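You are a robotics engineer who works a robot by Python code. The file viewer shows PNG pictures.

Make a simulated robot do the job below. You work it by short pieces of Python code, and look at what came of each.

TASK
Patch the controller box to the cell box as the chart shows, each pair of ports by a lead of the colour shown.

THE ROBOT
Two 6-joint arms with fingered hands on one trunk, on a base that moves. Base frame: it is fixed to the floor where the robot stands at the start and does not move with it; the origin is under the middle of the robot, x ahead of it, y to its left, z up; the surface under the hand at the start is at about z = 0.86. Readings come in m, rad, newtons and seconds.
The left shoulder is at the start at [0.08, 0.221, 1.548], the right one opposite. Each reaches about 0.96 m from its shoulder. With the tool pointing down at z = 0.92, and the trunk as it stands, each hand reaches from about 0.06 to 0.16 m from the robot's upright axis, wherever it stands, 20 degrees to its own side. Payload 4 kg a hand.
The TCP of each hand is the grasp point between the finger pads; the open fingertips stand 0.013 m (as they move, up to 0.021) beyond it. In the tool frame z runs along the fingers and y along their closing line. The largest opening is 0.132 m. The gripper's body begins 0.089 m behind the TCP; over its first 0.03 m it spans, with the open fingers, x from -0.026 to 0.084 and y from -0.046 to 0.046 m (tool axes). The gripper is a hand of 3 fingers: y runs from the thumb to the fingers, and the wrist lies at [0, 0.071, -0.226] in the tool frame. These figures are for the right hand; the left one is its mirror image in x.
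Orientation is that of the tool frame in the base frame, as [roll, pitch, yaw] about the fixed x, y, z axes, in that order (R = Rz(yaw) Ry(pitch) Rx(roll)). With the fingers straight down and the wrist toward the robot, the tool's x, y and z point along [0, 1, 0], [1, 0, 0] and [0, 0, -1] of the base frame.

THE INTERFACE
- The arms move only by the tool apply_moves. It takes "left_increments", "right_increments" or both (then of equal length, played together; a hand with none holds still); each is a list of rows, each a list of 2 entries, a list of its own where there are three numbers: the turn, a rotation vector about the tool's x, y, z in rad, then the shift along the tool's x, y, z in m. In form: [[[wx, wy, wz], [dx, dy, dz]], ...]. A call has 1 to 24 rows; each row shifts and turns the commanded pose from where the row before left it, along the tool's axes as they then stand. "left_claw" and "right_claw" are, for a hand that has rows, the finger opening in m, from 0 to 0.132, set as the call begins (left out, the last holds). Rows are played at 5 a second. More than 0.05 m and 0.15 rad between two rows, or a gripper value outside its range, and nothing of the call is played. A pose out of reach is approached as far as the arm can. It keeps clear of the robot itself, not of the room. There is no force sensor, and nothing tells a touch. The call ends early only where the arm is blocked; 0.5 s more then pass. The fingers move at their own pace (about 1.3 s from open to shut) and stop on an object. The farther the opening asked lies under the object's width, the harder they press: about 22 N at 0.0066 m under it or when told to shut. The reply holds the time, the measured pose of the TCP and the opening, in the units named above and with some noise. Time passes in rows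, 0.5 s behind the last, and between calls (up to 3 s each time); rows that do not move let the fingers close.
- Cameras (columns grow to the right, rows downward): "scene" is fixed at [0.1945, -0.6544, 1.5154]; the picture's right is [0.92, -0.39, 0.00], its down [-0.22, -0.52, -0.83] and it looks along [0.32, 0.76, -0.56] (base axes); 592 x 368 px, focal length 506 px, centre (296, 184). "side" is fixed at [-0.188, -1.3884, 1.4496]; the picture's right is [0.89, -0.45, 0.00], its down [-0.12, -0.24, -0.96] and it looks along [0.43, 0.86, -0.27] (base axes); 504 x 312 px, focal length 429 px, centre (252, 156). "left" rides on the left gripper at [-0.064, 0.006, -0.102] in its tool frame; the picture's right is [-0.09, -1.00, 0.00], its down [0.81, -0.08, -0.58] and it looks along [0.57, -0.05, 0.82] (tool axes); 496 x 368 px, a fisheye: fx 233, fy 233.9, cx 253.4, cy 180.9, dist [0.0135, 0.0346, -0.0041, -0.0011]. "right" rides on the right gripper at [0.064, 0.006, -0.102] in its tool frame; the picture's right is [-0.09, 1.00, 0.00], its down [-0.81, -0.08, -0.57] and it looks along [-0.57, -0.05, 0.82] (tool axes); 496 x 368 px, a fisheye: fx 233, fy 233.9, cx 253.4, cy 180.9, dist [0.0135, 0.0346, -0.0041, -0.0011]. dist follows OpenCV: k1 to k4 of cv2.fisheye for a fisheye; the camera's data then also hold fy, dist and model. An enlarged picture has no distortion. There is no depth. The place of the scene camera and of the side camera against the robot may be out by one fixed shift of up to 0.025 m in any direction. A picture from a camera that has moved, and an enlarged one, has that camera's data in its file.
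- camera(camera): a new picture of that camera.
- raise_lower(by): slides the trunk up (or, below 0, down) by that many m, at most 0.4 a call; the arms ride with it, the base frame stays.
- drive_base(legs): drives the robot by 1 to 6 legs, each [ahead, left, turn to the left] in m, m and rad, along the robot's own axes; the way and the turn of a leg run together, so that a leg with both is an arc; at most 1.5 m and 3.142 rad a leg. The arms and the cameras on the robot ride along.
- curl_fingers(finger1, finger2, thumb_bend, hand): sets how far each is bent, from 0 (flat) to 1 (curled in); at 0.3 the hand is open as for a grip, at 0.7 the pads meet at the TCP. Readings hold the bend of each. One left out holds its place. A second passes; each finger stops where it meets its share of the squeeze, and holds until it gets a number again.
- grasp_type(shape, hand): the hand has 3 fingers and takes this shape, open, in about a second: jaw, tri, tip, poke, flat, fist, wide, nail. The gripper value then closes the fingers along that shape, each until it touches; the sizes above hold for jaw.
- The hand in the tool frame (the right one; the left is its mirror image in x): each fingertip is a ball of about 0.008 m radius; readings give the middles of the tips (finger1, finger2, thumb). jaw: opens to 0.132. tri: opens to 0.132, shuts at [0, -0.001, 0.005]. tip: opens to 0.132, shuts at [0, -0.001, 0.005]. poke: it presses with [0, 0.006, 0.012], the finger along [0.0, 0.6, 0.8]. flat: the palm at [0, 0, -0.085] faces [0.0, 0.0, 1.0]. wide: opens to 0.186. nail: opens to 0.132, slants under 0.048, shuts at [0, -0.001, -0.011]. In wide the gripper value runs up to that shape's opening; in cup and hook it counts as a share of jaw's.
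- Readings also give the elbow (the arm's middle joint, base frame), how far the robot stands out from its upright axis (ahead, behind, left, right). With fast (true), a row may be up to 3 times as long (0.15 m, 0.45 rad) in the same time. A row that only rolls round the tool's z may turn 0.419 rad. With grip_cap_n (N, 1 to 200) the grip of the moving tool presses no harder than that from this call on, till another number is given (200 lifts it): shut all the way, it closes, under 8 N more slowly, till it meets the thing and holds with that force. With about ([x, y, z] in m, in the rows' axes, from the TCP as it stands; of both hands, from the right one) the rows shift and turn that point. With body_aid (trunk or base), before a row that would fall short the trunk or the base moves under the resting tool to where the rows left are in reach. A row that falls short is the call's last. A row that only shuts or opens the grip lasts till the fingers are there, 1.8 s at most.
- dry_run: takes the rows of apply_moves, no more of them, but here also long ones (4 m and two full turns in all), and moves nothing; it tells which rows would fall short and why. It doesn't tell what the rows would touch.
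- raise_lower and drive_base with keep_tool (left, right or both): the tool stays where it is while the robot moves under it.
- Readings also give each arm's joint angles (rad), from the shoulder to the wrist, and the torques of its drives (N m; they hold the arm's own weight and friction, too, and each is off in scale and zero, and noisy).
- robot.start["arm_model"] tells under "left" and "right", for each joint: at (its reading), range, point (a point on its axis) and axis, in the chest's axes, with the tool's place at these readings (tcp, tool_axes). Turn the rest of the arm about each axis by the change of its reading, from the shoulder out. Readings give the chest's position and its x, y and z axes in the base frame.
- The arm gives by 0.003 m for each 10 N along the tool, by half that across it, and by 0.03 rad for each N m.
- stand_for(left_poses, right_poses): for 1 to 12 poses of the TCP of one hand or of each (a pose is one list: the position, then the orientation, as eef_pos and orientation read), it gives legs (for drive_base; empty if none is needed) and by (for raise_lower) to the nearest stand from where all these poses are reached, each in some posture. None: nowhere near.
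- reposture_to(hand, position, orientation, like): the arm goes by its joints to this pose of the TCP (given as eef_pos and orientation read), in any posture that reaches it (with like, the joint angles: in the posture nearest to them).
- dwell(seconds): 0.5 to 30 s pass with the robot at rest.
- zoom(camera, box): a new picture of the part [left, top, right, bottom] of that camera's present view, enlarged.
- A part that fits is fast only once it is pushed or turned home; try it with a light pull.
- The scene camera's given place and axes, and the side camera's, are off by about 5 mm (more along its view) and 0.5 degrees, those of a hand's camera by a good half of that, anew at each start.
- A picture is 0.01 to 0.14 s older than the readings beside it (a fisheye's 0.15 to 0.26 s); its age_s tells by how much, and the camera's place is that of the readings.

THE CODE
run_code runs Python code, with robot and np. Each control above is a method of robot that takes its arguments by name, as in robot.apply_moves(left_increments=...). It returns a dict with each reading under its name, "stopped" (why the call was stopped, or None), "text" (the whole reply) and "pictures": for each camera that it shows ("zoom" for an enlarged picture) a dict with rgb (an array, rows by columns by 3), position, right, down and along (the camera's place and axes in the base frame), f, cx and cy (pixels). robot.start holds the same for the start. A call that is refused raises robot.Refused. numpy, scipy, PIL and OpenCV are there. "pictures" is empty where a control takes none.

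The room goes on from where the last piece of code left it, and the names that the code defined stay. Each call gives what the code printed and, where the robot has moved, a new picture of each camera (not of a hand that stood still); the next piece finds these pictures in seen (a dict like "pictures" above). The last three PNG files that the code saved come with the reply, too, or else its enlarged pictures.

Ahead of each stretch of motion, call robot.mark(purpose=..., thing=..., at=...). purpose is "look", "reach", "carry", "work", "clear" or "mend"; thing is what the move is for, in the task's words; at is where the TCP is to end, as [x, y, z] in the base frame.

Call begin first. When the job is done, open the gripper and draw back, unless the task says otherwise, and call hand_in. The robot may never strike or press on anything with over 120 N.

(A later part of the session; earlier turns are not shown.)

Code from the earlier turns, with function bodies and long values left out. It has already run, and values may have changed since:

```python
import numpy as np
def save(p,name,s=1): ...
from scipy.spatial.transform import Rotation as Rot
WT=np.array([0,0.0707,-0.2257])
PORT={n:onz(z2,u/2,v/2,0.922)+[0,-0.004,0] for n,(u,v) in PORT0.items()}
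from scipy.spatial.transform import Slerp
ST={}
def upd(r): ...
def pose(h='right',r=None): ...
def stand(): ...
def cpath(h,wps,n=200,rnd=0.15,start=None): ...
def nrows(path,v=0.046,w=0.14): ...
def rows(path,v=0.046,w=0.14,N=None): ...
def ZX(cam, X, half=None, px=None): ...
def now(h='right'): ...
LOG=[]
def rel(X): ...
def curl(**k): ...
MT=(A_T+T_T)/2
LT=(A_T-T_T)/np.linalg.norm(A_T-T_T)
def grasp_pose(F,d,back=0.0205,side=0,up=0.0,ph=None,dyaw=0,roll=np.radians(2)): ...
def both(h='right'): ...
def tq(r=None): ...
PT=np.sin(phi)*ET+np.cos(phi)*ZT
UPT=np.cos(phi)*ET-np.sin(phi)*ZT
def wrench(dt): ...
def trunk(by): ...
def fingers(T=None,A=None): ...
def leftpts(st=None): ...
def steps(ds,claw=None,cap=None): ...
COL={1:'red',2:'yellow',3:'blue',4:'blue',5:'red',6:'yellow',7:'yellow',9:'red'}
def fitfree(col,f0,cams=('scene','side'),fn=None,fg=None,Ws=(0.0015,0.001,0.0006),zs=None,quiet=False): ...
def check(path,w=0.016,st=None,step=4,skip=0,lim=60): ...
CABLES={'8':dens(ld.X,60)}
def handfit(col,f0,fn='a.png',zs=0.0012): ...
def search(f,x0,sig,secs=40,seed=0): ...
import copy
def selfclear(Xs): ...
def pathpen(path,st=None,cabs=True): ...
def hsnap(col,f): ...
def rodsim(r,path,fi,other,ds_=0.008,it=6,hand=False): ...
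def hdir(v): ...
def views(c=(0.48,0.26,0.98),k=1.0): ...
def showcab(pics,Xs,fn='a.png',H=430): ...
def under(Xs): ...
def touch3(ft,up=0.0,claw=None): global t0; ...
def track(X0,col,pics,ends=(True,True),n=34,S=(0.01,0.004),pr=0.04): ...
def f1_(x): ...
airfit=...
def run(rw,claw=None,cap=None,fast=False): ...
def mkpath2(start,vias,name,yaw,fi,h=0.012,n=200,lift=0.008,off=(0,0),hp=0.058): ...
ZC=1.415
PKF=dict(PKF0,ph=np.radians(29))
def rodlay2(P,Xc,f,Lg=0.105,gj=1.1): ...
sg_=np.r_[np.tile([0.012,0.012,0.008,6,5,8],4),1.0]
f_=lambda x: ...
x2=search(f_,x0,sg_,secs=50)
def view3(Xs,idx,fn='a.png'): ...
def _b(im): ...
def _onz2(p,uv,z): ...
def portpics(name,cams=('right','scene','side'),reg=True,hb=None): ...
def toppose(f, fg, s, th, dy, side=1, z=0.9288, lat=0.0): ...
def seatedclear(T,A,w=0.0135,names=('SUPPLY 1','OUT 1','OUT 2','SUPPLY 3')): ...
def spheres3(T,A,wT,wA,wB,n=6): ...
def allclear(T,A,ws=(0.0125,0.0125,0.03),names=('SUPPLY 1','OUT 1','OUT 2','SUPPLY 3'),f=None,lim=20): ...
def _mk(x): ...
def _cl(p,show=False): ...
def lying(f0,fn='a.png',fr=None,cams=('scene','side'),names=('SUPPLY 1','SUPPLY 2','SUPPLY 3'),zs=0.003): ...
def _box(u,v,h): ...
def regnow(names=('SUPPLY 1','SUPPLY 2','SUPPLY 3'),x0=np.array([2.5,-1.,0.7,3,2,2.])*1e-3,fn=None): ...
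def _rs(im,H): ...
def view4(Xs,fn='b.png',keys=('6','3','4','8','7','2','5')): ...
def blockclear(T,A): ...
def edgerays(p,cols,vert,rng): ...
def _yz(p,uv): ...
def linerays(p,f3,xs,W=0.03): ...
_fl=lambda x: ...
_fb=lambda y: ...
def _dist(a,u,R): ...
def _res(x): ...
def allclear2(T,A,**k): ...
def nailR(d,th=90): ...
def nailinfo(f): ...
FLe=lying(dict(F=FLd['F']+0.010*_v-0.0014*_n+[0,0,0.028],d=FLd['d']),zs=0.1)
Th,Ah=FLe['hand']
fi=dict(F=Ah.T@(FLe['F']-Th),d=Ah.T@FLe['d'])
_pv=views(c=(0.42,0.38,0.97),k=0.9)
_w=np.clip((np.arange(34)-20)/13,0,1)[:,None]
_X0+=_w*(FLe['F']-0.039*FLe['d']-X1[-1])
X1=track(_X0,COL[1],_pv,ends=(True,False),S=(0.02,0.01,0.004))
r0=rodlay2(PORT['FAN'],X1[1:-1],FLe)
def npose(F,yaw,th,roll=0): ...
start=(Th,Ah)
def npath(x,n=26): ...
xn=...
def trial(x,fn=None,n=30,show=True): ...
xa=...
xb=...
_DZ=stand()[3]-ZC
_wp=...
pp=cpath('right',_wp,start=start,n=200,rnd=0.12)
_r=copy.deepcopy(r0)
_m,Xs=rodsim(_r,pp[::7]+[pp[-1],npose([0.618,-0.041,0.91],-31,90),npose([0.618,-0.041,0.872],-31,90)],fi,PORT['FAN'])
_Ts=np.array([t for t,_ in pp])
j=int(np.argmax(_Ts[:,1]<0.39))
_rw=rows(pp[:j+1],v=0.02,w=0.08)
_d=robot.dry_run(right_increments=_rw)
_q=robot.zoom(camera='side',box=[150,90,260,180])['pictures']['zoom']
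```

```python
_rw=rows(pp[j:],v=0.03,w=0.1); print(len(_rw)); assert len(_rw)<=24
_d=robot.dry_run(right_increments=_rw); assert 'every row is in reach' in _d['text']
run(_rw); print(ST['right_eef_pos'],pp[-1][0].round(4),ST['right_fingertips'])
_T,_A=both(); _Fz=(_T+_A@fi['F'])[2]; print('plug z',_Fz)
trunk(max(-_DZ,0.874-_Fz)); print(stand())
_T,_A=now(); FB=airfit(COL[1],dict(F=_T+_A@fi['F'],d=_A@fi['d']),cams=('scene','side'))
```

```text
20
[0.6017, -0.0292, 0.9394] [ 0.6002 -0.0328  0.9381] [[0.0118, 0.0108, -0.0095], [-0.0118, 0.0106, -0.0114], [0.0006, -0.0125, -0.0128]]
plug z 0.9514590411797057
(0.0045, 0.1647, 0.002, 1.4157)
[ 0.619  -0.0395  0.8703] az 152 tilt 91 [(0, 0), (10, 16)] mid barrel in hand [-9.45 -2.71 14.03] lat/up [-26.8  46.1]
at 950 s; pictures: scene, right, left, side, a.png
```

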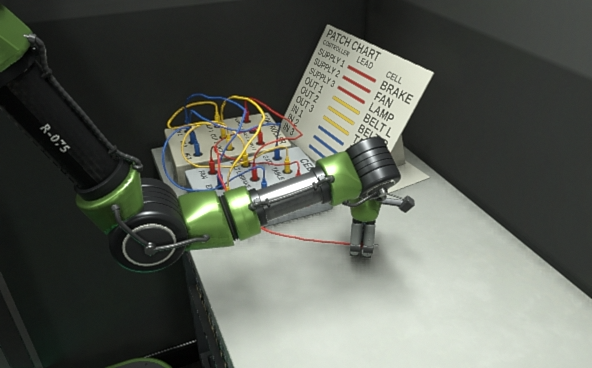

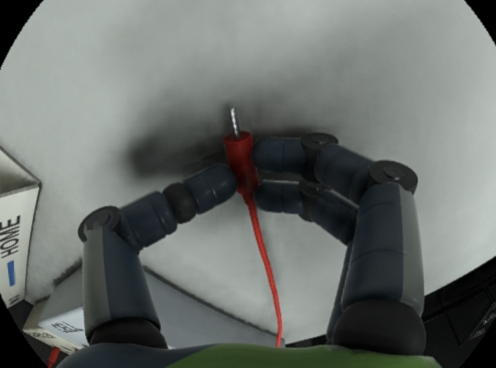

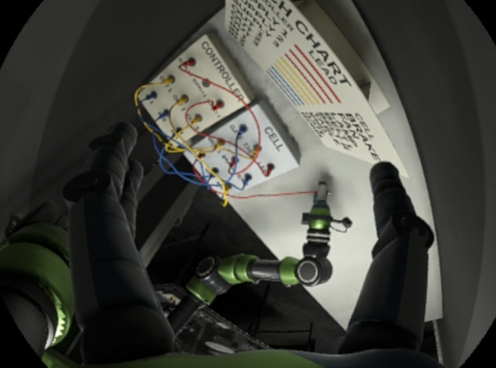

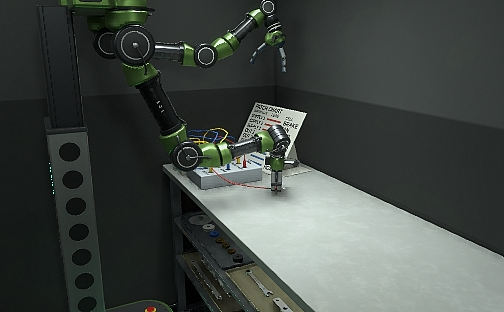

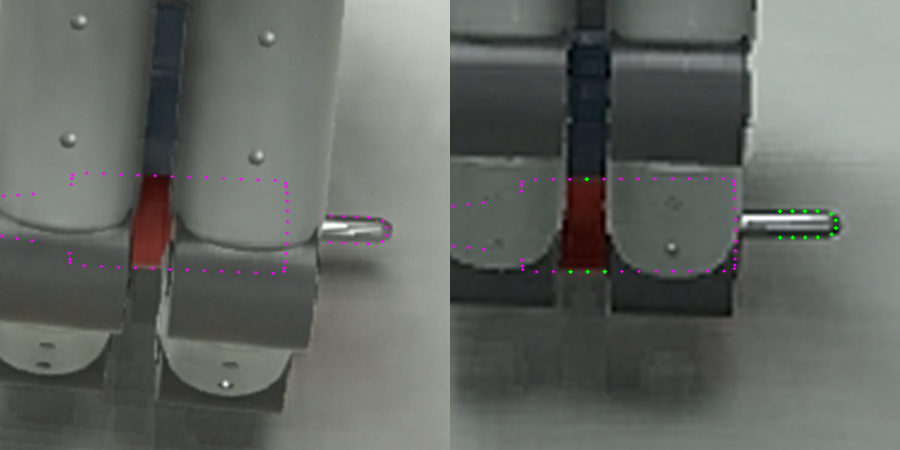

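```python
t0=tq(); steps([(0,0,-2.5),(0,0,-2),(0,0,-1.2)]); print('force',wrench(tq()-t0).round(1))
run([[[0,0,0],[0,0,0]]]*3,claw=0.019); print(ST['right_fingertips'])
_p=robot.zoom(camera='right',box=[170,80,330,240])['pictures']['zoom']; _q=ZX('side',FB['F'],px=16); _s=ZX('scene',FB['F'],px=30)
save(np.hstack([_rs(_p['rgb'],420),_rs(_q['rgb'],420),_rs(_s['rgb'],420)]),'a.png')
```

```text
force [ 0.2 -0.1  1.6]
[[0.0124, 0.0177, -0.011], [-0.0123, 0.0168, -0.0118], [0.0001, -0.0184, -0.0135]]
at 952 s; pictures: scene, right, side, a.png
```

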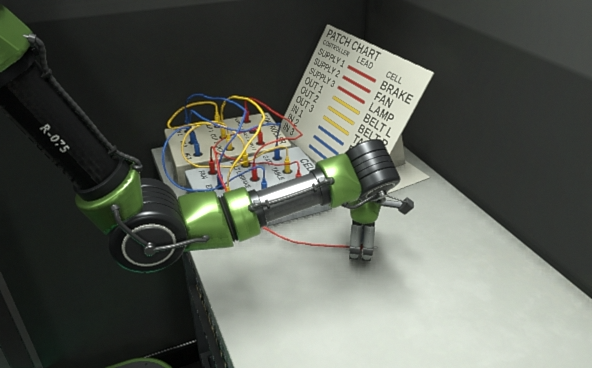

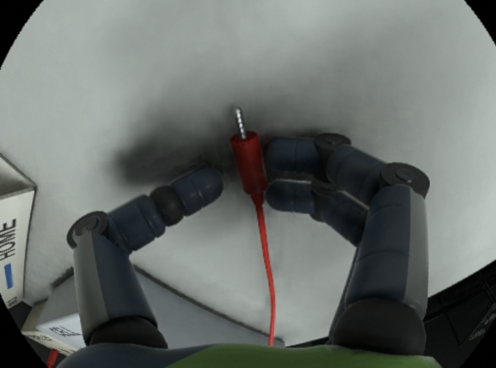

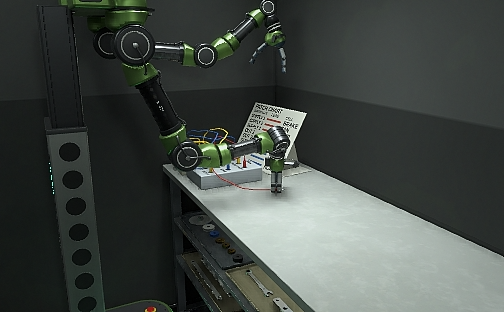

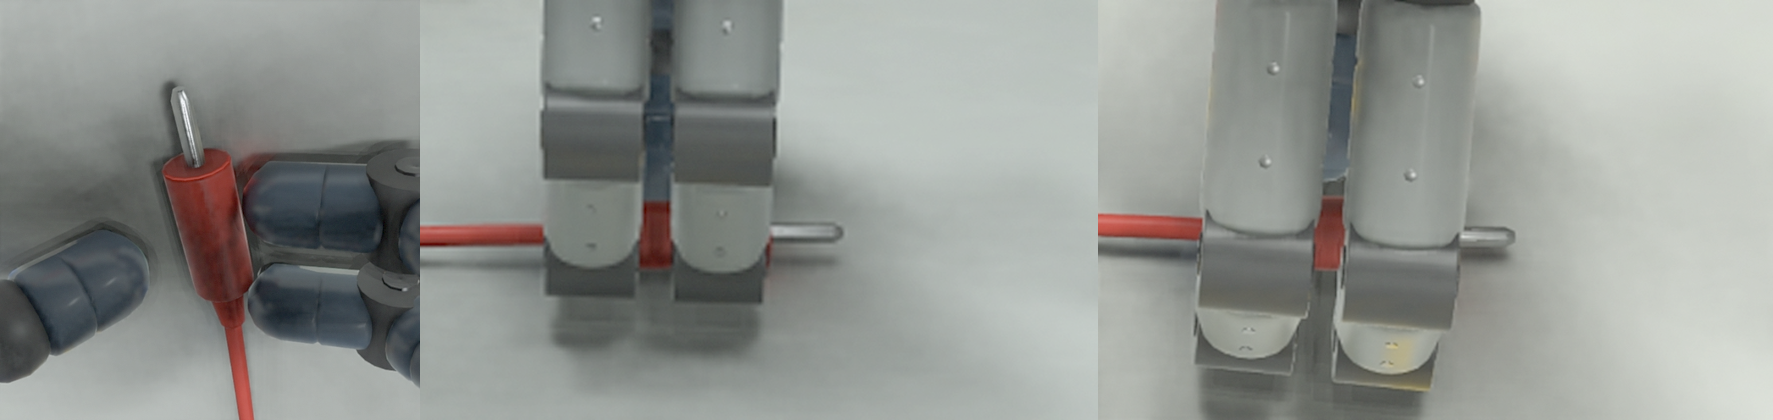

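```python
_T0,_A0=both(); _y=np.radians(-27); _Tg,_Ag=grasp_pose(np.array([0.617,-0.046,0.866]),np.array([np.cos(_y),np.sin(_y),0]),**PKF)
_sl=Slerp([0,1],Rot.from_matrix([_A0,_Ag])); _H=(_Tg+[0,0,0.05],_sl(0.8).as_matrix())
_p=cpath('right',[(_T0+[0,0,0.022],_A0),_H],start=(_T0,_A0),n=60); CABLES['1']=Xs[-1][1:-1]
print(check(_p,w=0.035,step=3,skip=12,lim=40)); print(check([_H],w=0.132,lim=40)); CABLES.pop('1')
_rw=rows(_p,v=0.011,w=0.13); _d=robot.dry_run(right_increments=_rw); assert 'every row is in reach' in _d['text']; print(len(_rw))
robot.mark(purpose='mend',thing='red plug on the bench, new grip for inserting',at=_Tg.tolist())
run(_rw,claw=0.03)
_r=upd(robot.grasp_type(shape='jaw',hand='right')); LOG.append(_r)
_c=robot.zoom(camera='scene',box=[180,120,420,280])['pictures']['zoom']; save(_rs(_c['rgb'],700),'a.png')
```

```text
margin (0.58, 12, 5) body 0.12 dq 0.04 rows 9 qend [-0.11 -0.05  1.88  0.25 -1.04  1.55] {'table': (10, 'A0', 12), 'cab1': (19, 'A0', 12)}
margin (0.68, 0, 3) body 0.12 dq 0.00 rows 1 qend [-0.11 -0.05  1.88  0.25 -1.04  1.55] {'table': (31, 'T0', 0)}
11
at 956 s; pictures: scene, right, side, a.png
```

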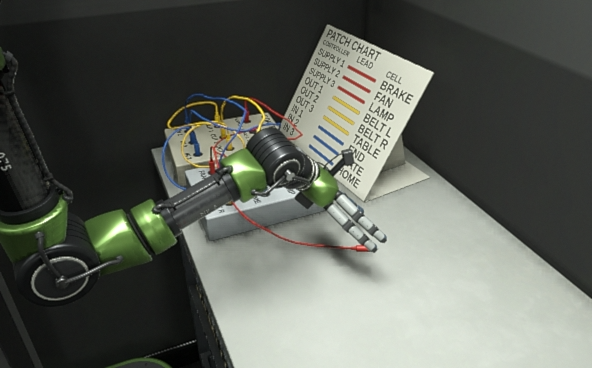

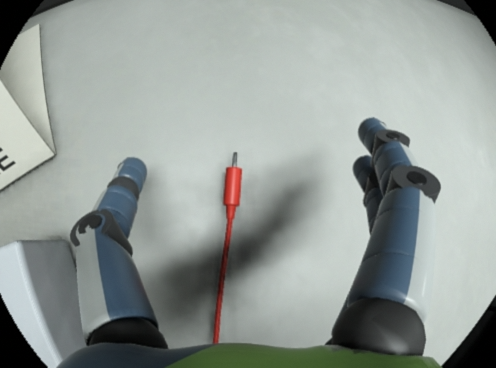

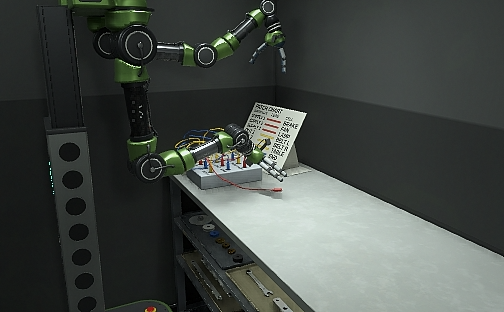

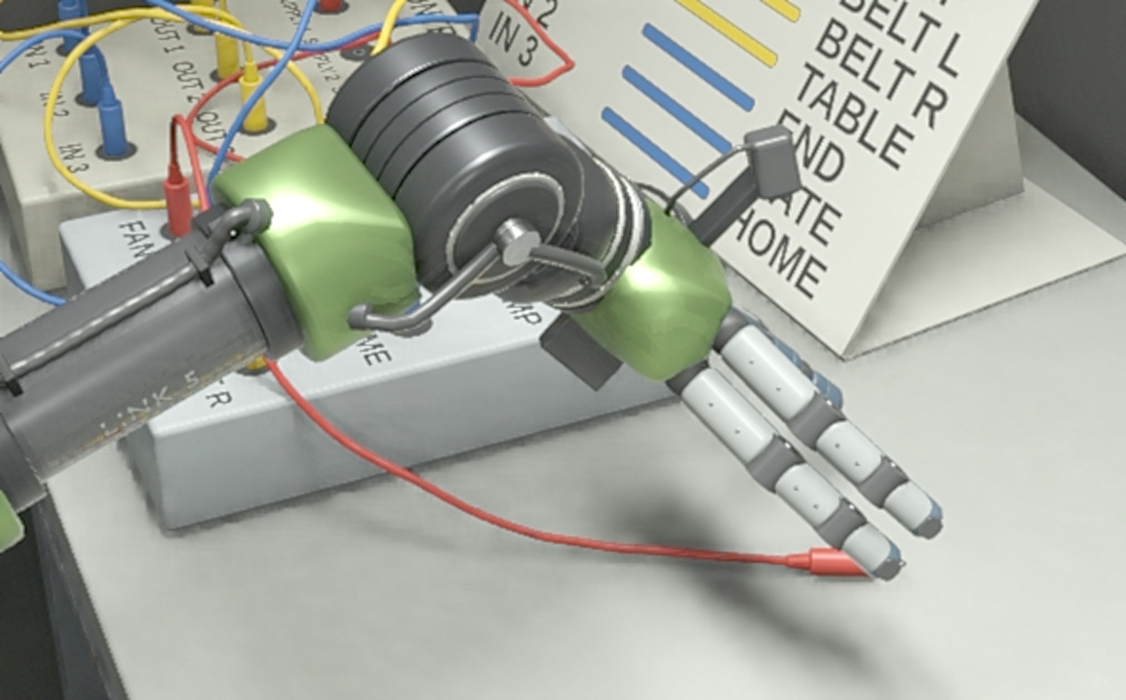

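```python
PK=dict(PKF,back=0.017,ph=np.radians(28))
_y=np.radians(-26); fh=handfit(COL[1],dict(F=np.array([0.617,-0.046,0.866]),d=np.array([np.cos(_y),np.sin(_y),0])),fn='b.png')
_pv=views(c=(0.50,0.30,0.97),k=1.0)
_X5=np.array([[0.469,0.192,0.958],[0.48,0.19,0.99],[0.53,0.19,1.0],[0.585,0.22,0.985],[0.61,0.28,0.975],[0.60,0.35,0.98],[0.565,0.41,1.0],[0.541,0.445,0.99],[0.538,0.451,0.958]])
_N={'5':track(_X5,COL[5],_pv,S=(0.02,0.01,0.004))}
for k in ('9','2','3','4','6'): _N[k]=track(CABLES[k],COL[int(k)],_pv)
showcab(_pv,list(_N.values()),H=440); print(_N['5'][::2].round(3))
```

```text
plug [ 0.6155 -0.0423  0.8642] yaw -25.0 [(55, 60)] rel [ 27.41  -0.26 -46.78]
[[0.469 0.192 0.958]
 [0.478 0.189 0.981]
 [0.501 0.187 0.994]
 [0.526 0.189 0.999]
 [0.552 0.195 0.996]
 [0.573 0.207 0.99 ]
 [0.589 0.226 0.982]
 [0.599 0.248 0.972]
 [0.604 0.272 0.965]
 [0.605 0.298 0.964]
 [0.602 0.324 0.967]
 [0.594 0.348 0.97 ]
 [0.583 0.371 0.974]
 [0.572 0.394 0.98 ]
 [0.56  0.416 0.987]
 [0.548 0.439 0.988]
 [0.539 0.454 0.971]]
at 956 s; pictures: b.png, a.png
```

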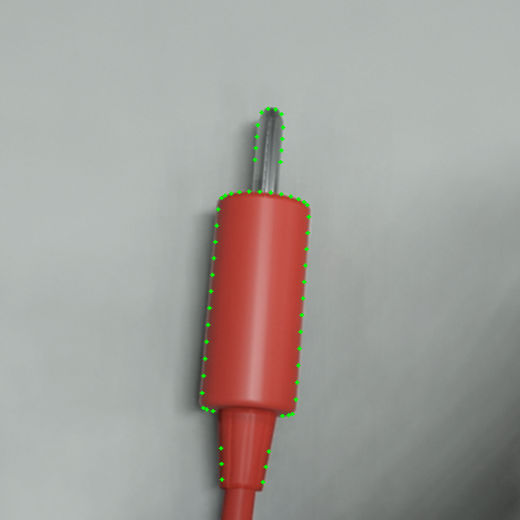

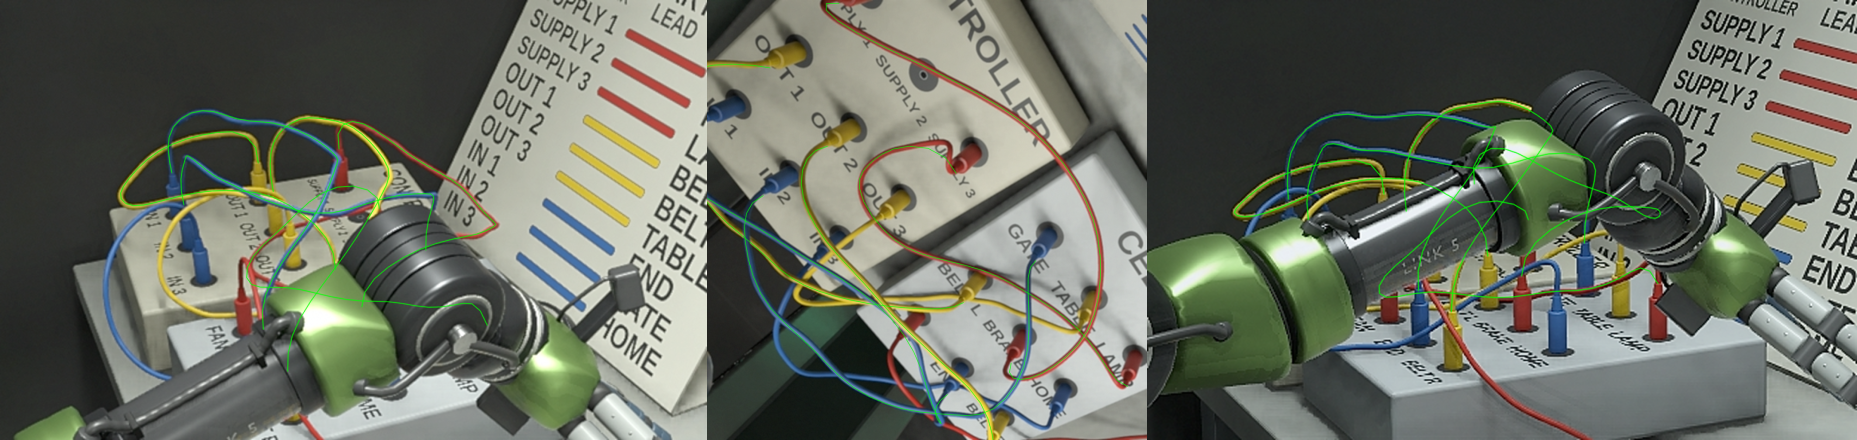

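```python
CABLES['5']=_N['5']
for k in ('2','3','4','6'): CABLES[k]=_N[k]
_Tg,_Ag=grasp_pose(fh['F'],fh['d'],**PK); _T0,_A0=both(); _sl=Slerp([0,1],Rot.from_matrix([_A0,_Ag])); _H=_Tg+[0,0,0.016]
_us=[(0.03,0.08),(0.08,0.2),(0.16,0.35),(0.28,0.52),(0.44,0.7),(0.62,0.86),(0.82,0.97),(1,1)]
_ps=[(_T0,_A0)]+[(_T0+u*(_H-_T0),_sl(w).as_matrix()) for u,w in _us]
for _i,_pz in enumerate(_ps): print(_i,check([_pz],w=max(0.0125,0.132-0.018*max(0,_i-1)),lim=30)[-70:])
_rw=[[Rot.from_matrix(aa.T@ab).as_rotvec().tolist(),(aa.T@(tb-ta)).tolist()] for (ta,aa),(tb,ab) in zip(_ps[:-1],_ps[1:])]
_d=robot.dry_run(right_increments=_rw); assert 'every row is in reach' in _d['text']
robot.mark(purpose='reach',thing='free plug of the red lead from FAN',at=_Tg.tolist())
run(_rw,claw=0.0125,cap=10); print(ST['right_fingertips'])
fh=handfit(COL[1],fh)
```

```text
0  1 qend [-0.12 -0.04  1.88  0.24 -1.04  1.56] {'table': (29, 'T0', 0)}
1  1 qend [-0.12 -0.05  1.87  0.24 -1.02  1.54] {'table': (28, 'T0', 0)}
2  1 qend [-0.12 -0.06  1.87  0.24 -0.99  1.51] {'table': (29, 'T0', 0)}
3  1 qend [-0.13 -0.08  1.86  0.24 -0.95  1.47] {'table': (29, 'T0', 0)}
4  1 qend [-0.13 -0.1   1.85  0.24 -0.9   1.43] {'table': (28, 'T0', 0)}
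5  1 qend [-0.13 -0.11  1.83  0.25 -0.84  1.38] {'table': (25, 'T0', 0)}
6  1 qend [-0.14 -0.13  1.81  0.26 -0.78  1.33] {'table': (23, 'T0', 0)}
7  1 qend [-0.14 -0.14  1.79  0.26 -0.74  1.3 ] {'table': (20, 'T0', 0)}
8  1 qend [-0.14 -0.14  1.77  0.27 -0.71  1.29] {'table': (16, 'T0', 0)}
[[0.0117, 0.0151, 0.0047], [-0.0124, 0.0153, 0.0048], [0.0, -0.0144, 0.0029]]
plug [ 0.6155 -0.0416  0.8647] yaw -25.1 [(43, 51)] rel [ 17.57   0.12 -18.68]
at 958 s; pictures: scene, right, side, a.png
```

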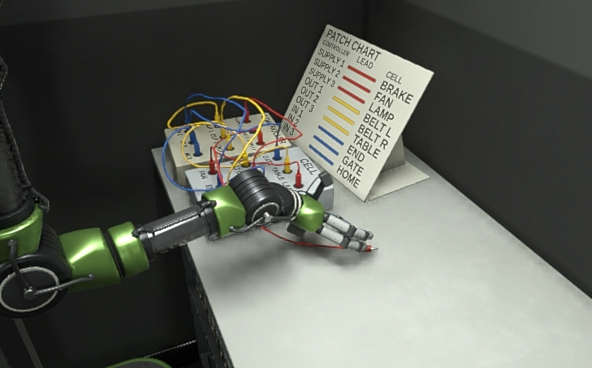

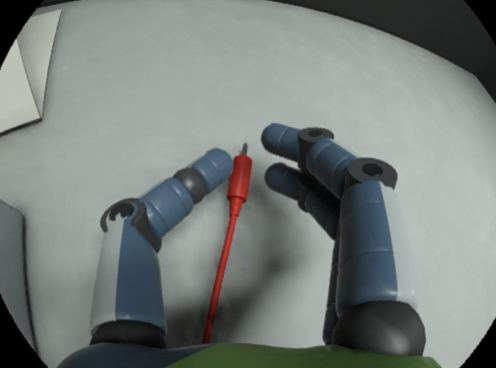

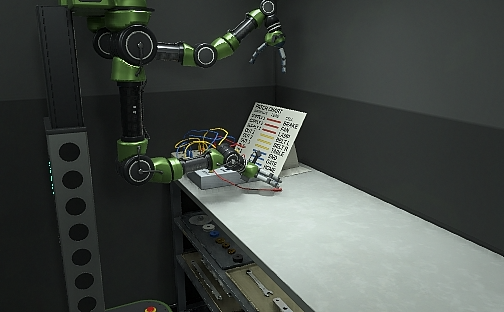

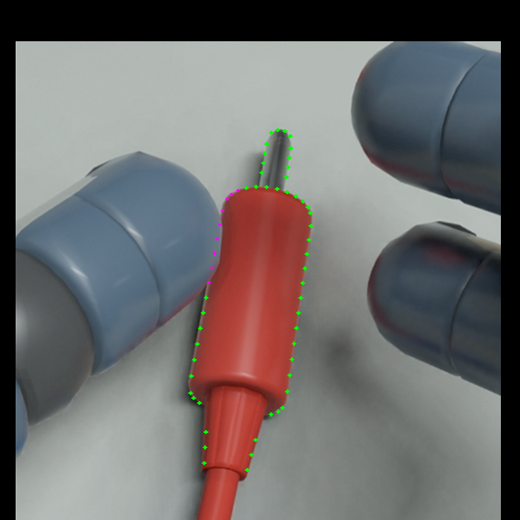

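```python
touch3(fh,up=-0.0002)
fh2=handfit(COL[1],fh)
```

```text
force [-2.   0.8  1.8] z 0.8762 cmd 0.874 tips [[0.0, 15.5, 0.8], [-0.1, -16.1, -0.4]]
plug [ 0.6168 -0.0433  0.8634] yaw -25.1 [(47, 55)] rel [17.35 -1.   -4.04]
at 959 s; pictures: scene, right, side, a.png
```

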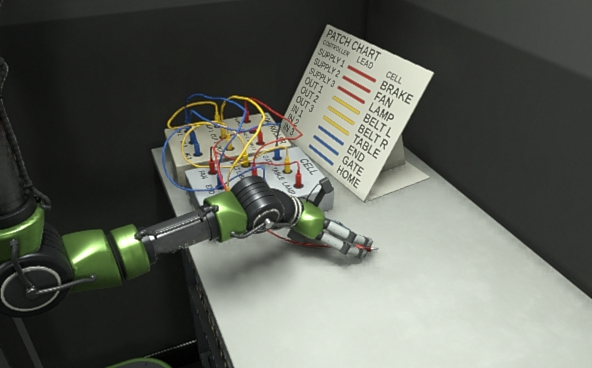

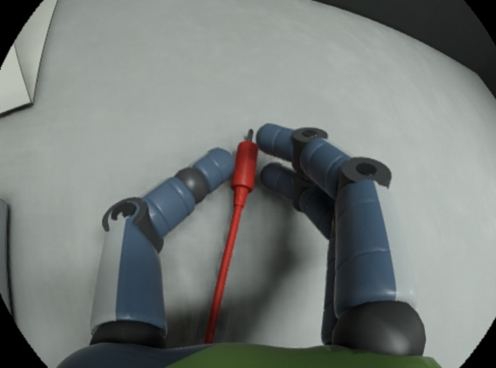

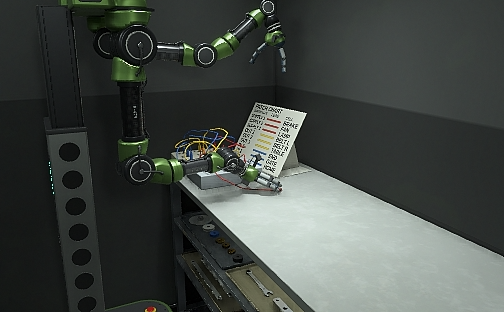

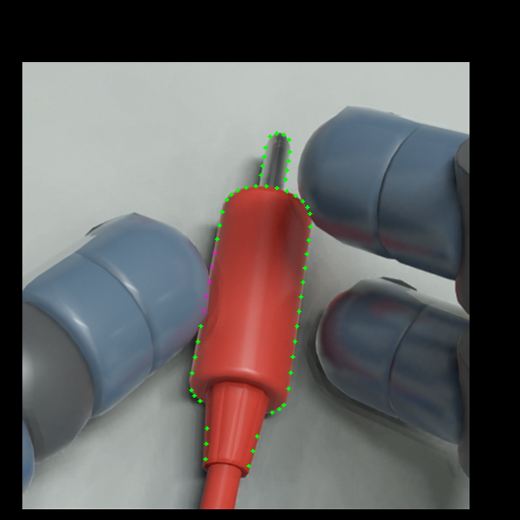

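```python
_L=hdir(LT); t0=tq(); steps([(-0.8*_L[0],-0.8*_L[1],-1.2),(0,0,-0.9)]); print('force',wrench(tq()-t0).round(1),ST['right_eef_pos'],rel(ST['right_fingertips'])[1:].round(1).tolist())
fh2=handfit(COL[1],fh2)
```

```text
force [-0.2  0.4  5.8] [0.5989, -0.0326, 0.8763] [[0.0, 15.5, 0.8], [-0.3, -13.2, 0.7]]
plug [ 0.6161 -0.0408  0.8651] yaw -25.3 [(31, 40)] rel [16.92  0.8  -2.07]
at 960 s; pictures: scene, side, a.png
```

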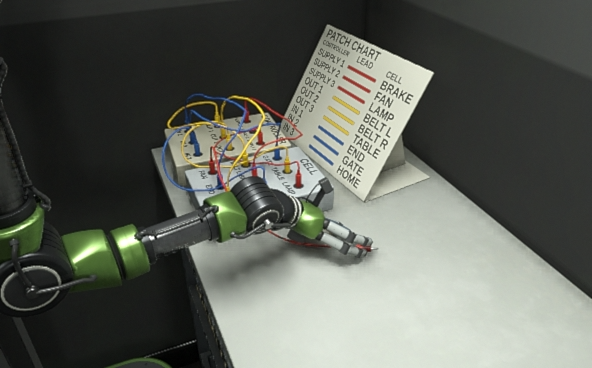

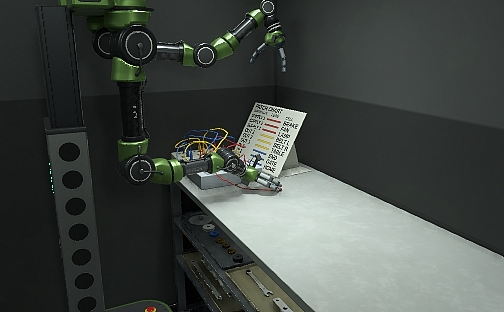

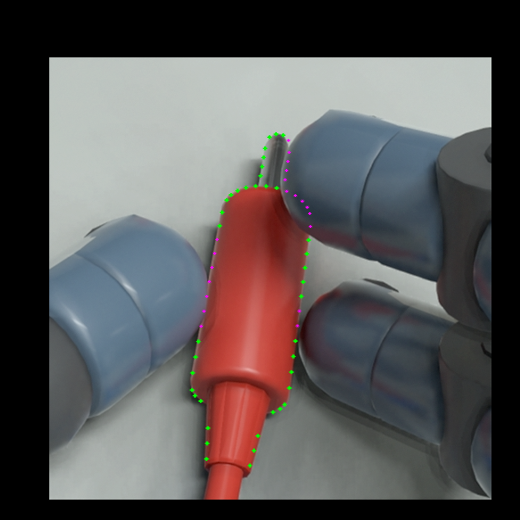

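```python
curl(finger2=0.705,thumb_bend=0.692)
robot.mark(purpose='carry',thing='free plug of the red lead from FAN, to SUPPLY 2',at=(PORT['SUPPLY 2']+[0,0,0.03]).tolist())
steps([(0,0,z) for z in (1.6,1.0,0.9,0.9,1.1,2,3,4)])
f=hsnap(COL[1],dict(F=MT+0.017*PT,d=PT))
robot.camera(camera='right'); _T,_A=now(); _fw=airfit(COL[1],dict(F=_T+_A@f['F'],d=_A@f['d']))
```

```text
bend [0.66, 0.67, 0.68] tips rel [[9.57, 5.9, 19.92], [1.0, 14.07, -0.26], [-0.23, -14.07, 0.0]] w 0.014
t 964.6 F [16.4 -3.7 -0.3] lat/up [-4.3  3.9] off [2.8 1.1] [(10, 17)] [0.66, 0.68, 0.69] [[1.2, 12.9, -1.6], [0.6, -12.4, 1.0]]
[ 0.618  -0.0398  0.8759] az 162 tilt 106 [(9, 17), (5, 7), (6, 14)] mid barrel in hand [ 1.95 -0.26 -9.66] lat/up [-6.9 18.7]
at 965 s; pictures: scene, right, side, a.png
```

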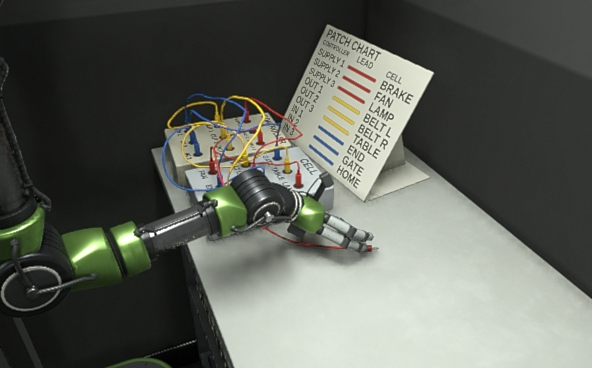

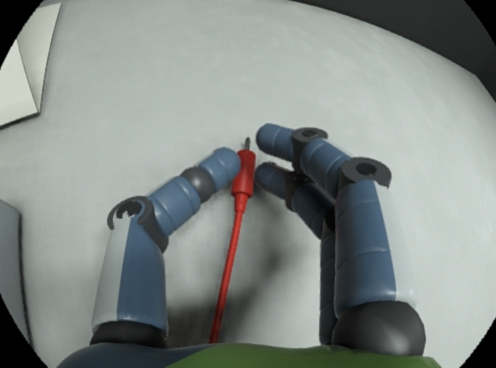

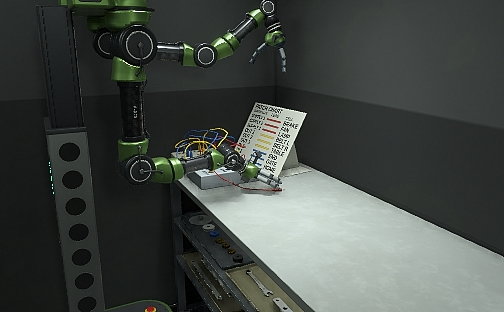

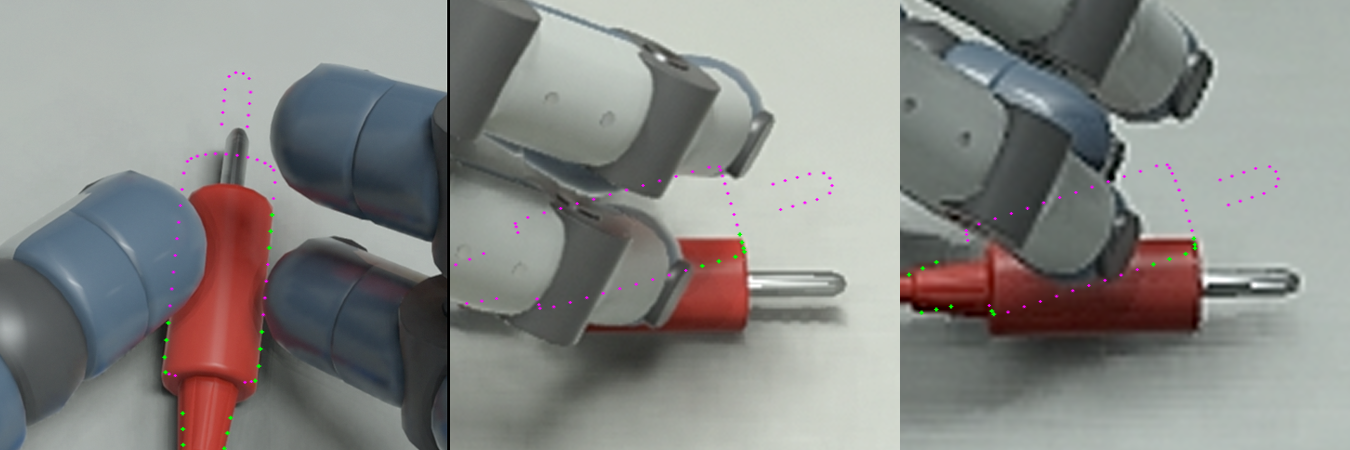

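```python
fh=handfit(COL[1],fh2,fn=None)
robot.mark(purpose='mend',thing='free plug of the red lead from FAN',at=(pose()[0]-[0,0,0.012]).tolist())
t0=tq(); steps([(0,0,-1.5),(0,0,-4),(0,0,-4),(0,0,-2.3),(0,0,-1.2)],claw=0.0125,cap=10); print('force',wrench(tq()-t0).round(1),ST['right_eef_pos'],rel(ST['right_fingertips'])[1:].round(1).tolist())
fh2=handfit(COL[1],fh)
_T,_A=now(); _fs=fitfree(COL[1],fh2,fg=fingers(_T,_A),fn='b.png')
```

```text
plug [ 0.6173 -0.0421  0.8664] yaw -22.8 [(36, 44)] rel [ 18.53   0.44 -13.56]
force [-0.   1.2  5.5] [0.5997, -0.0314, 0.8764] [[1.2, 15.7, 0.6], [-0.1, -15.1, -0.6]]
plug [ 0.6182 -0.041   0.8646] yaw -23.0 [(42, 50)] rel [17.69  0.12 -2.47]
('scene', 'side') F [ 0.6175 -0.0449  0.8666] yaw -24.7 dz -0.001 [(18, 28), (32, 34)]
at 966 s; pictures: scene, right, side, a.png, b.png
```

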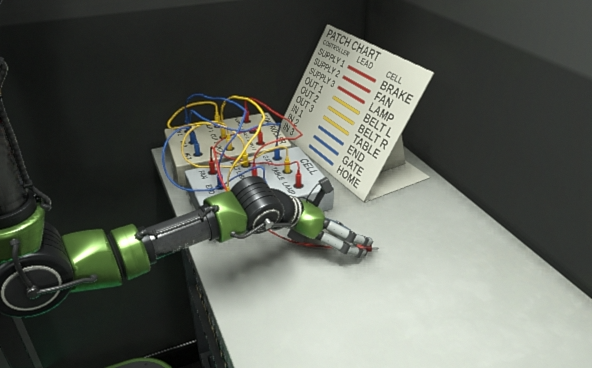

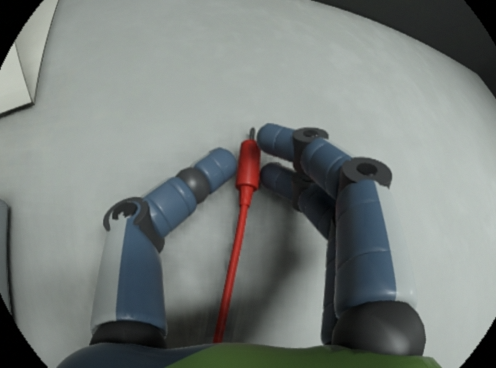

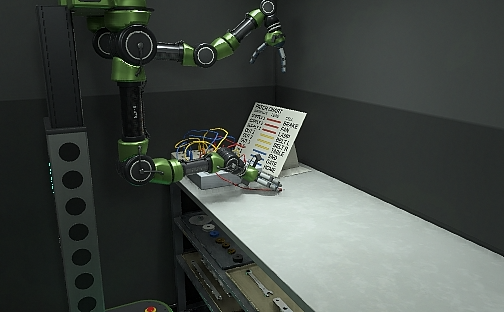

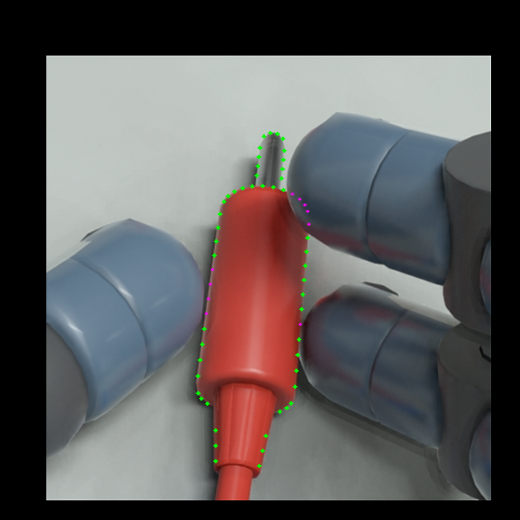

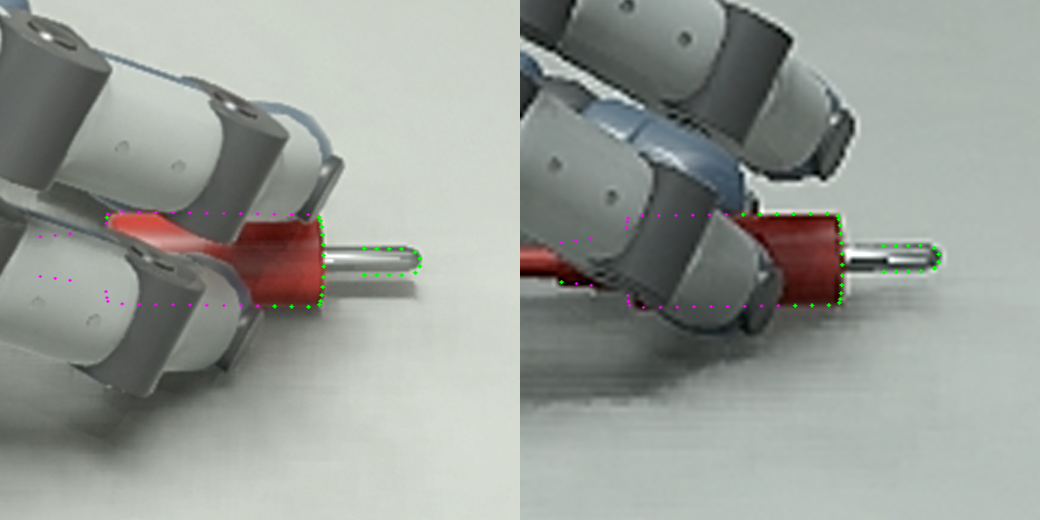

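```python
curl(finger2=0.705,thumb_bend=0.70)
_t=np.array(ST['right_fingertips']); print('distance %.1f'%(np.linalg.norm(_t[1]-_t[2])*1e3))
fh2=handfit(COL[1],fh2)
```

```text
bend [0.66, 0.68, 0.67] tips rel [[9.57, 5.9, 19.92], [0.64, 12.65, -0.93], [0.6, -12.54, 1.24]] w 0.0139
distance 25.3
plug [ 0.6177 -0.0422  0.8655] yaw -24.6 [(27, 35)] rel [18.22  0.69 -2.47]
at 968 s; pictures: scene, side, a.png
```

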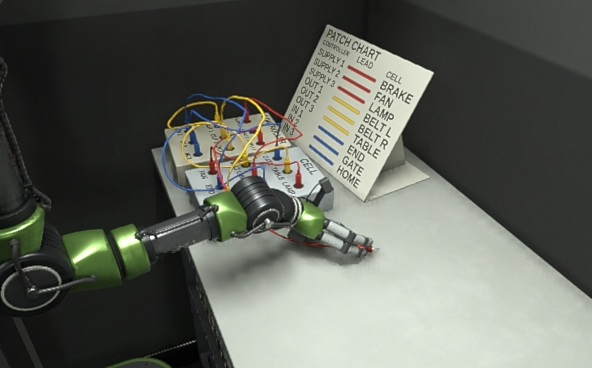

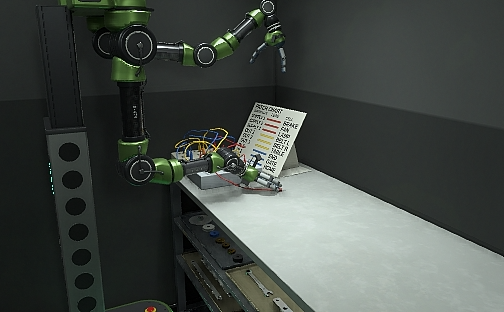

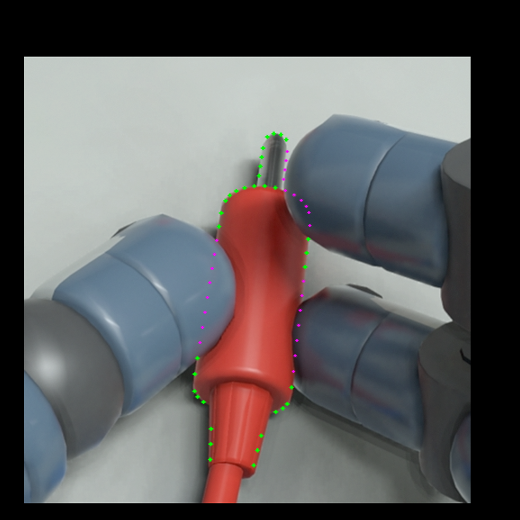

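```python
robot.mark(purpose='carry',thing='free plug of the red lead from FAN, to SUPPLY 2',at=(PORT['SUPPLY 2']+[0,0,0.03]).tolist())
steps([(0,0,z) for z in (1.3,0.9,0.9,1.1,2,3,4)])
f=hsnap(COL[1],dict(F=MT+0.018*PT-0.0025*UPT,d=PT))
robot.camera(camera='right'); _T,_A=now(); _fw=airfit(COL[1],dict(F=_T+_A@f['F'],d=_A@f['d']))
```

```text
t 969.9 F [17.4  2.2 -2.7] lat/up [ 5.3 -0.4] off [0.3 2.5] [(22, 28)] [0.66, 0.68, 0.7] [[0.6, 12.6, -0.9], [1.3, -10.6, 0.9]]
[ 0.6181 -0.0463  0.8747] az 151 tilt 88 [(9, 16), (27, 32), (16, 34)] mid barrel in hand [ 3.56  1.57 -4.19] lat/up [4.3 1.4]
at 970 s; pictures: scene, right, side, a.png
```

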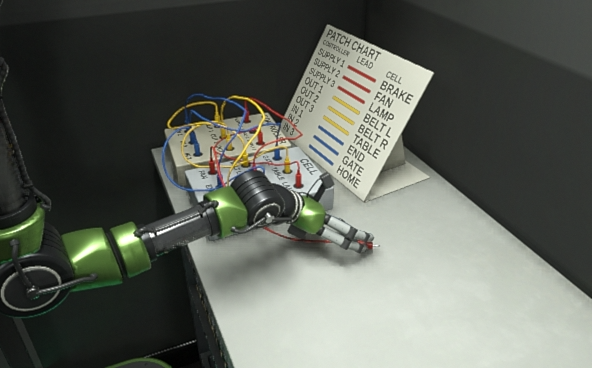

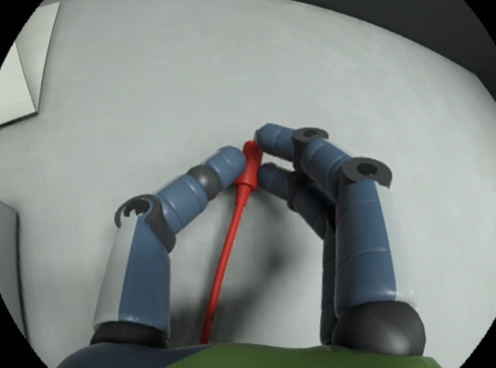

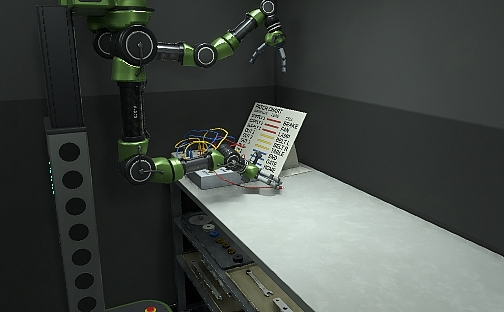

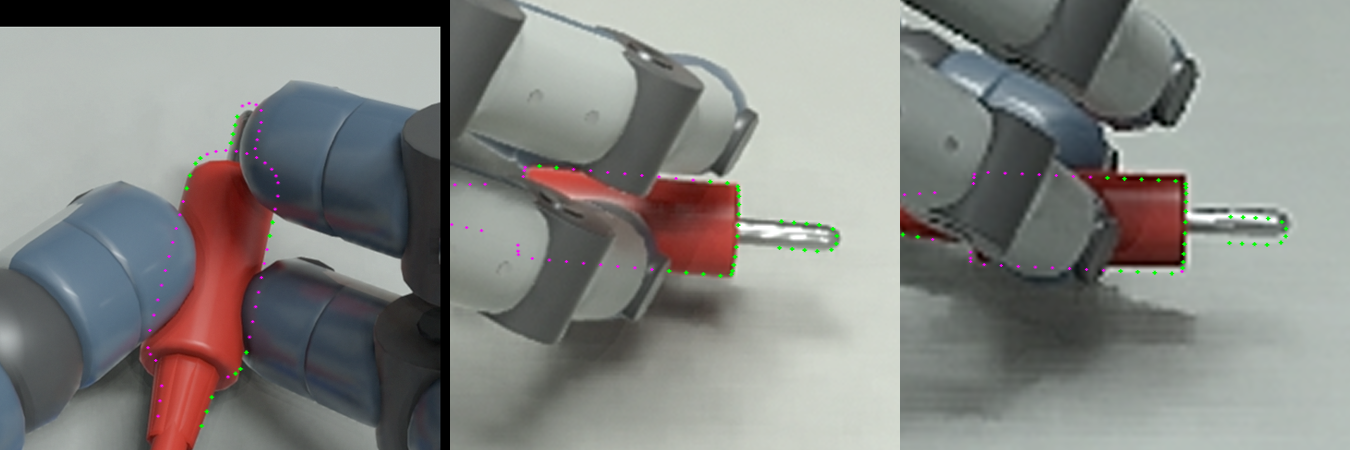

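```python
fi=dict(F=f['F'].copy(),d=(f['d']+0.02*UPT)/np.linalg.norm(f['d']+0.02*UPT)); start=both()
_T,_A=now(); _fw=dict(F=_T+_A@fi['F'],d=_A@fi['d'])
_pv=views(c=(0.47,0.10,0.93),k=1.1)
_X0=np.array([[0.395,0.252,0.959],[0.395,0.235,0.995],[0.395,0.19,0.995],[0.395,0.14,0.965],[0.41,0.09,0.925],[0.45,0.04,0.885],[0.51,0.005,0.872],_fw['F']-0.039*_fw['d']])
X1=track(_X0,COL[1],_pv,ends=(True,False),S=(0.02,0.01,0.004)); showcab(_pv,[X1],H=440); print(X1[::3].round(3))
r0=rodlay2(PORT['FAN'],X1[1:-1],_fw)
def ev3(x,show=False,n=24):
    vias=x[:-1].reshape(-1,6); pp=mkpath2(start,vias,'SUPPLY 2',x[-1],fi,n=n,off=(-0.02,0.0),hp=0.05); pen=pathpen(pp)
    if pen>40 and not show: return 150+pen
    r=copy.deepcopy(r0); m,Xs=rodsim(r,pp,fi,PORT['FAN']); M=np.sqrt(m[:,0]**2+0.5*m[:,1]**2+(m[:,3]*0.03)**2)
    lp=leftpts(); la=min(np.linalg.norm(lp-(t+a@WT),axis=1).min() for t,a in pp)
    c=np.mean(M**8)**(1/8)+pen+np.mean(np.maximum(0,8-m[:,2]))*1.5+np.maximum(0,22-selfclear(Xs)).max()*0.3+0.25*nrows(pp)+300*max(0,0.17-la)+2*max(0,x[-1]-147,143-x[-1])+300*max(0,1.06-x[20])+max(0,x[22]-20)+300*max(0,x[18]-0.525,0.505-x[18])+300*max(0,x[19]-0.40,0.35-x[19])+300*max(0,1.11-x[14])
    if show:
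        print('cost %.1f pen %.1f rows %d left %.3f'%(c,pen,nrows(pp),la))
        for nm,rw_ in zip(('Mp','My','cl','Tw'),m.T): print('',nm,rw_.round(0).astype(int))
        print(vias.round(2),x[-1].round(1)); return Xs
    return c
x3=x2.copy(); x3[-1]=145; Xs=ev3(x3,True)
```

```text
[[ 0.395  0.253  0.959]
 [ 0.397  0.24   0.991]
 [ 0.392  0.203  0.992]
 [ 0.389  0.167  0.976]
 [ 0.39   0.134  0.954]
 [ 0.401  0.105  0.927]
 [ 0.423  0.079  0.905]
 [ 0.45   0.053  0.891]
 [ 0.481  0.033  0.878]
 [ 0.514  0.014  0.875]
 [ 0.548 -0.006  0.877]
 [ 0.582 -0.025  0.878]]
cost 18.7 pen 0.0 rows 22 left 0.206
 Mp [ 8 10 11 11 11 10  9  7  6  6  6  8  8  7  7  7  8 10 11 13 13 12 11  9]
 My [  2   5   7  10  12  14  16  17  17  16  14  13  12  11   9   8   6   2  -1  -4  -7 -10 -12 -12]
 cl [28 32 33 33 34 35 35 36 36 36 35 35 35 34 34 33 33 32 31 30 29 28 27 27]
 Tw [  0   4   6  11  19  30  41  57  77 100 121 135 145 155 167 177 178 166 157 148 142 142 150 183]
[[  0.57  -0.06   0.99 103.65  67.06 140.53]
 [  0.57   0.08   1.16 103.15  48.59 167.09]
 [  0.63   0.27   1.14 129.61  42.17 205.49]
 [  0.52   0.37   1.07 150.68  17.55 238.71]] 145.0
at 970 s; pictures: a.png
```

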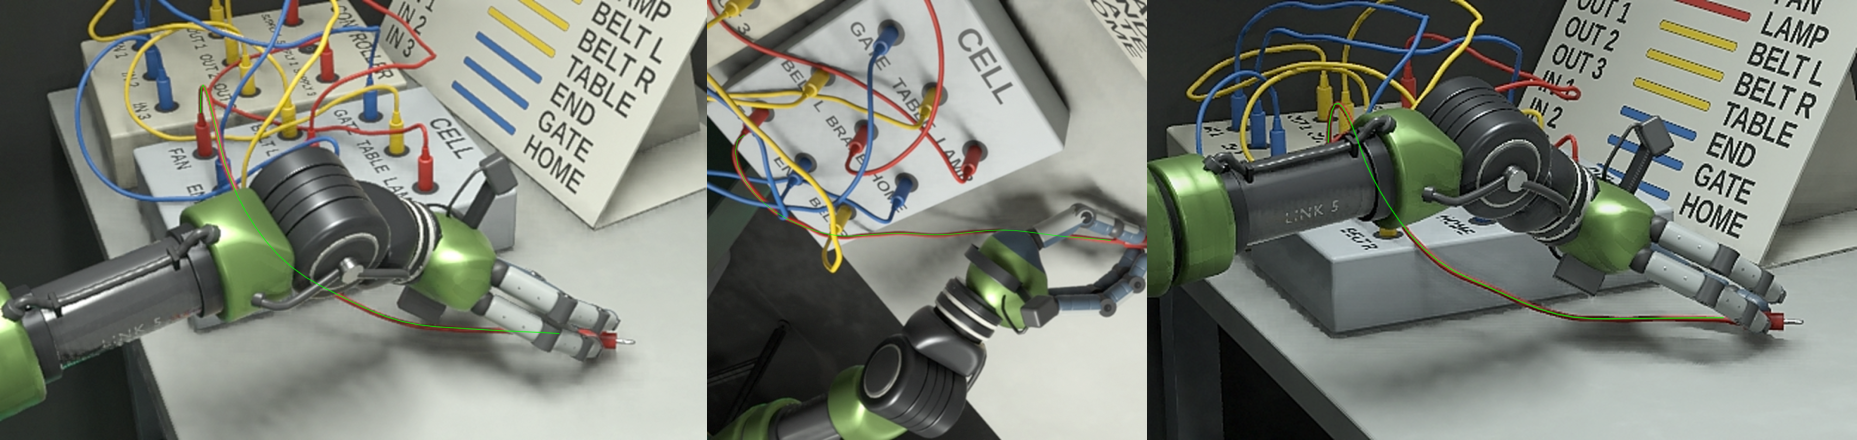

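```python
x3=search(ev3,x3,sg_*1.3,secs=55,seed=1); Xs=ev3(x3,True)
```

```text
evals 153 cost 18.2
cost 18.2 pen 0.0 rows 21 left 0.214
 Mp [ 8 10 11 11 11 11 10  9  7  7  7  9  9  9  9  8  8  8 10 11 11 11 10  9]
 My [  2   5   7   9  11  13  15  16  17  16  14  12  10   9   9   8   8   5   0  -4  -7 -10 -12 -12]
 cl [28 31 32 33 34 35 35 36 36 35 35 35 34 34 34 33 33 32 31 29 28 27 27 27]
 Tw [  0   3   4   9  17  26  36  49  66  86 106 120 130 140 151 163 171 169 151 141 136 141 153 183]
[[  0.56  -0.06   0.99 109.78  65.34 143.28]
 [  0.55   0.09   1.16 111.83  45.74 168.66]
 [  0.63   0.26   1.12 139.31  35.74 212.44]
 [  0.51   0.35   1.06 145.11  18.96 249.96]] 144.8
at 970 s; pictures: none, as the robot has not moved
```

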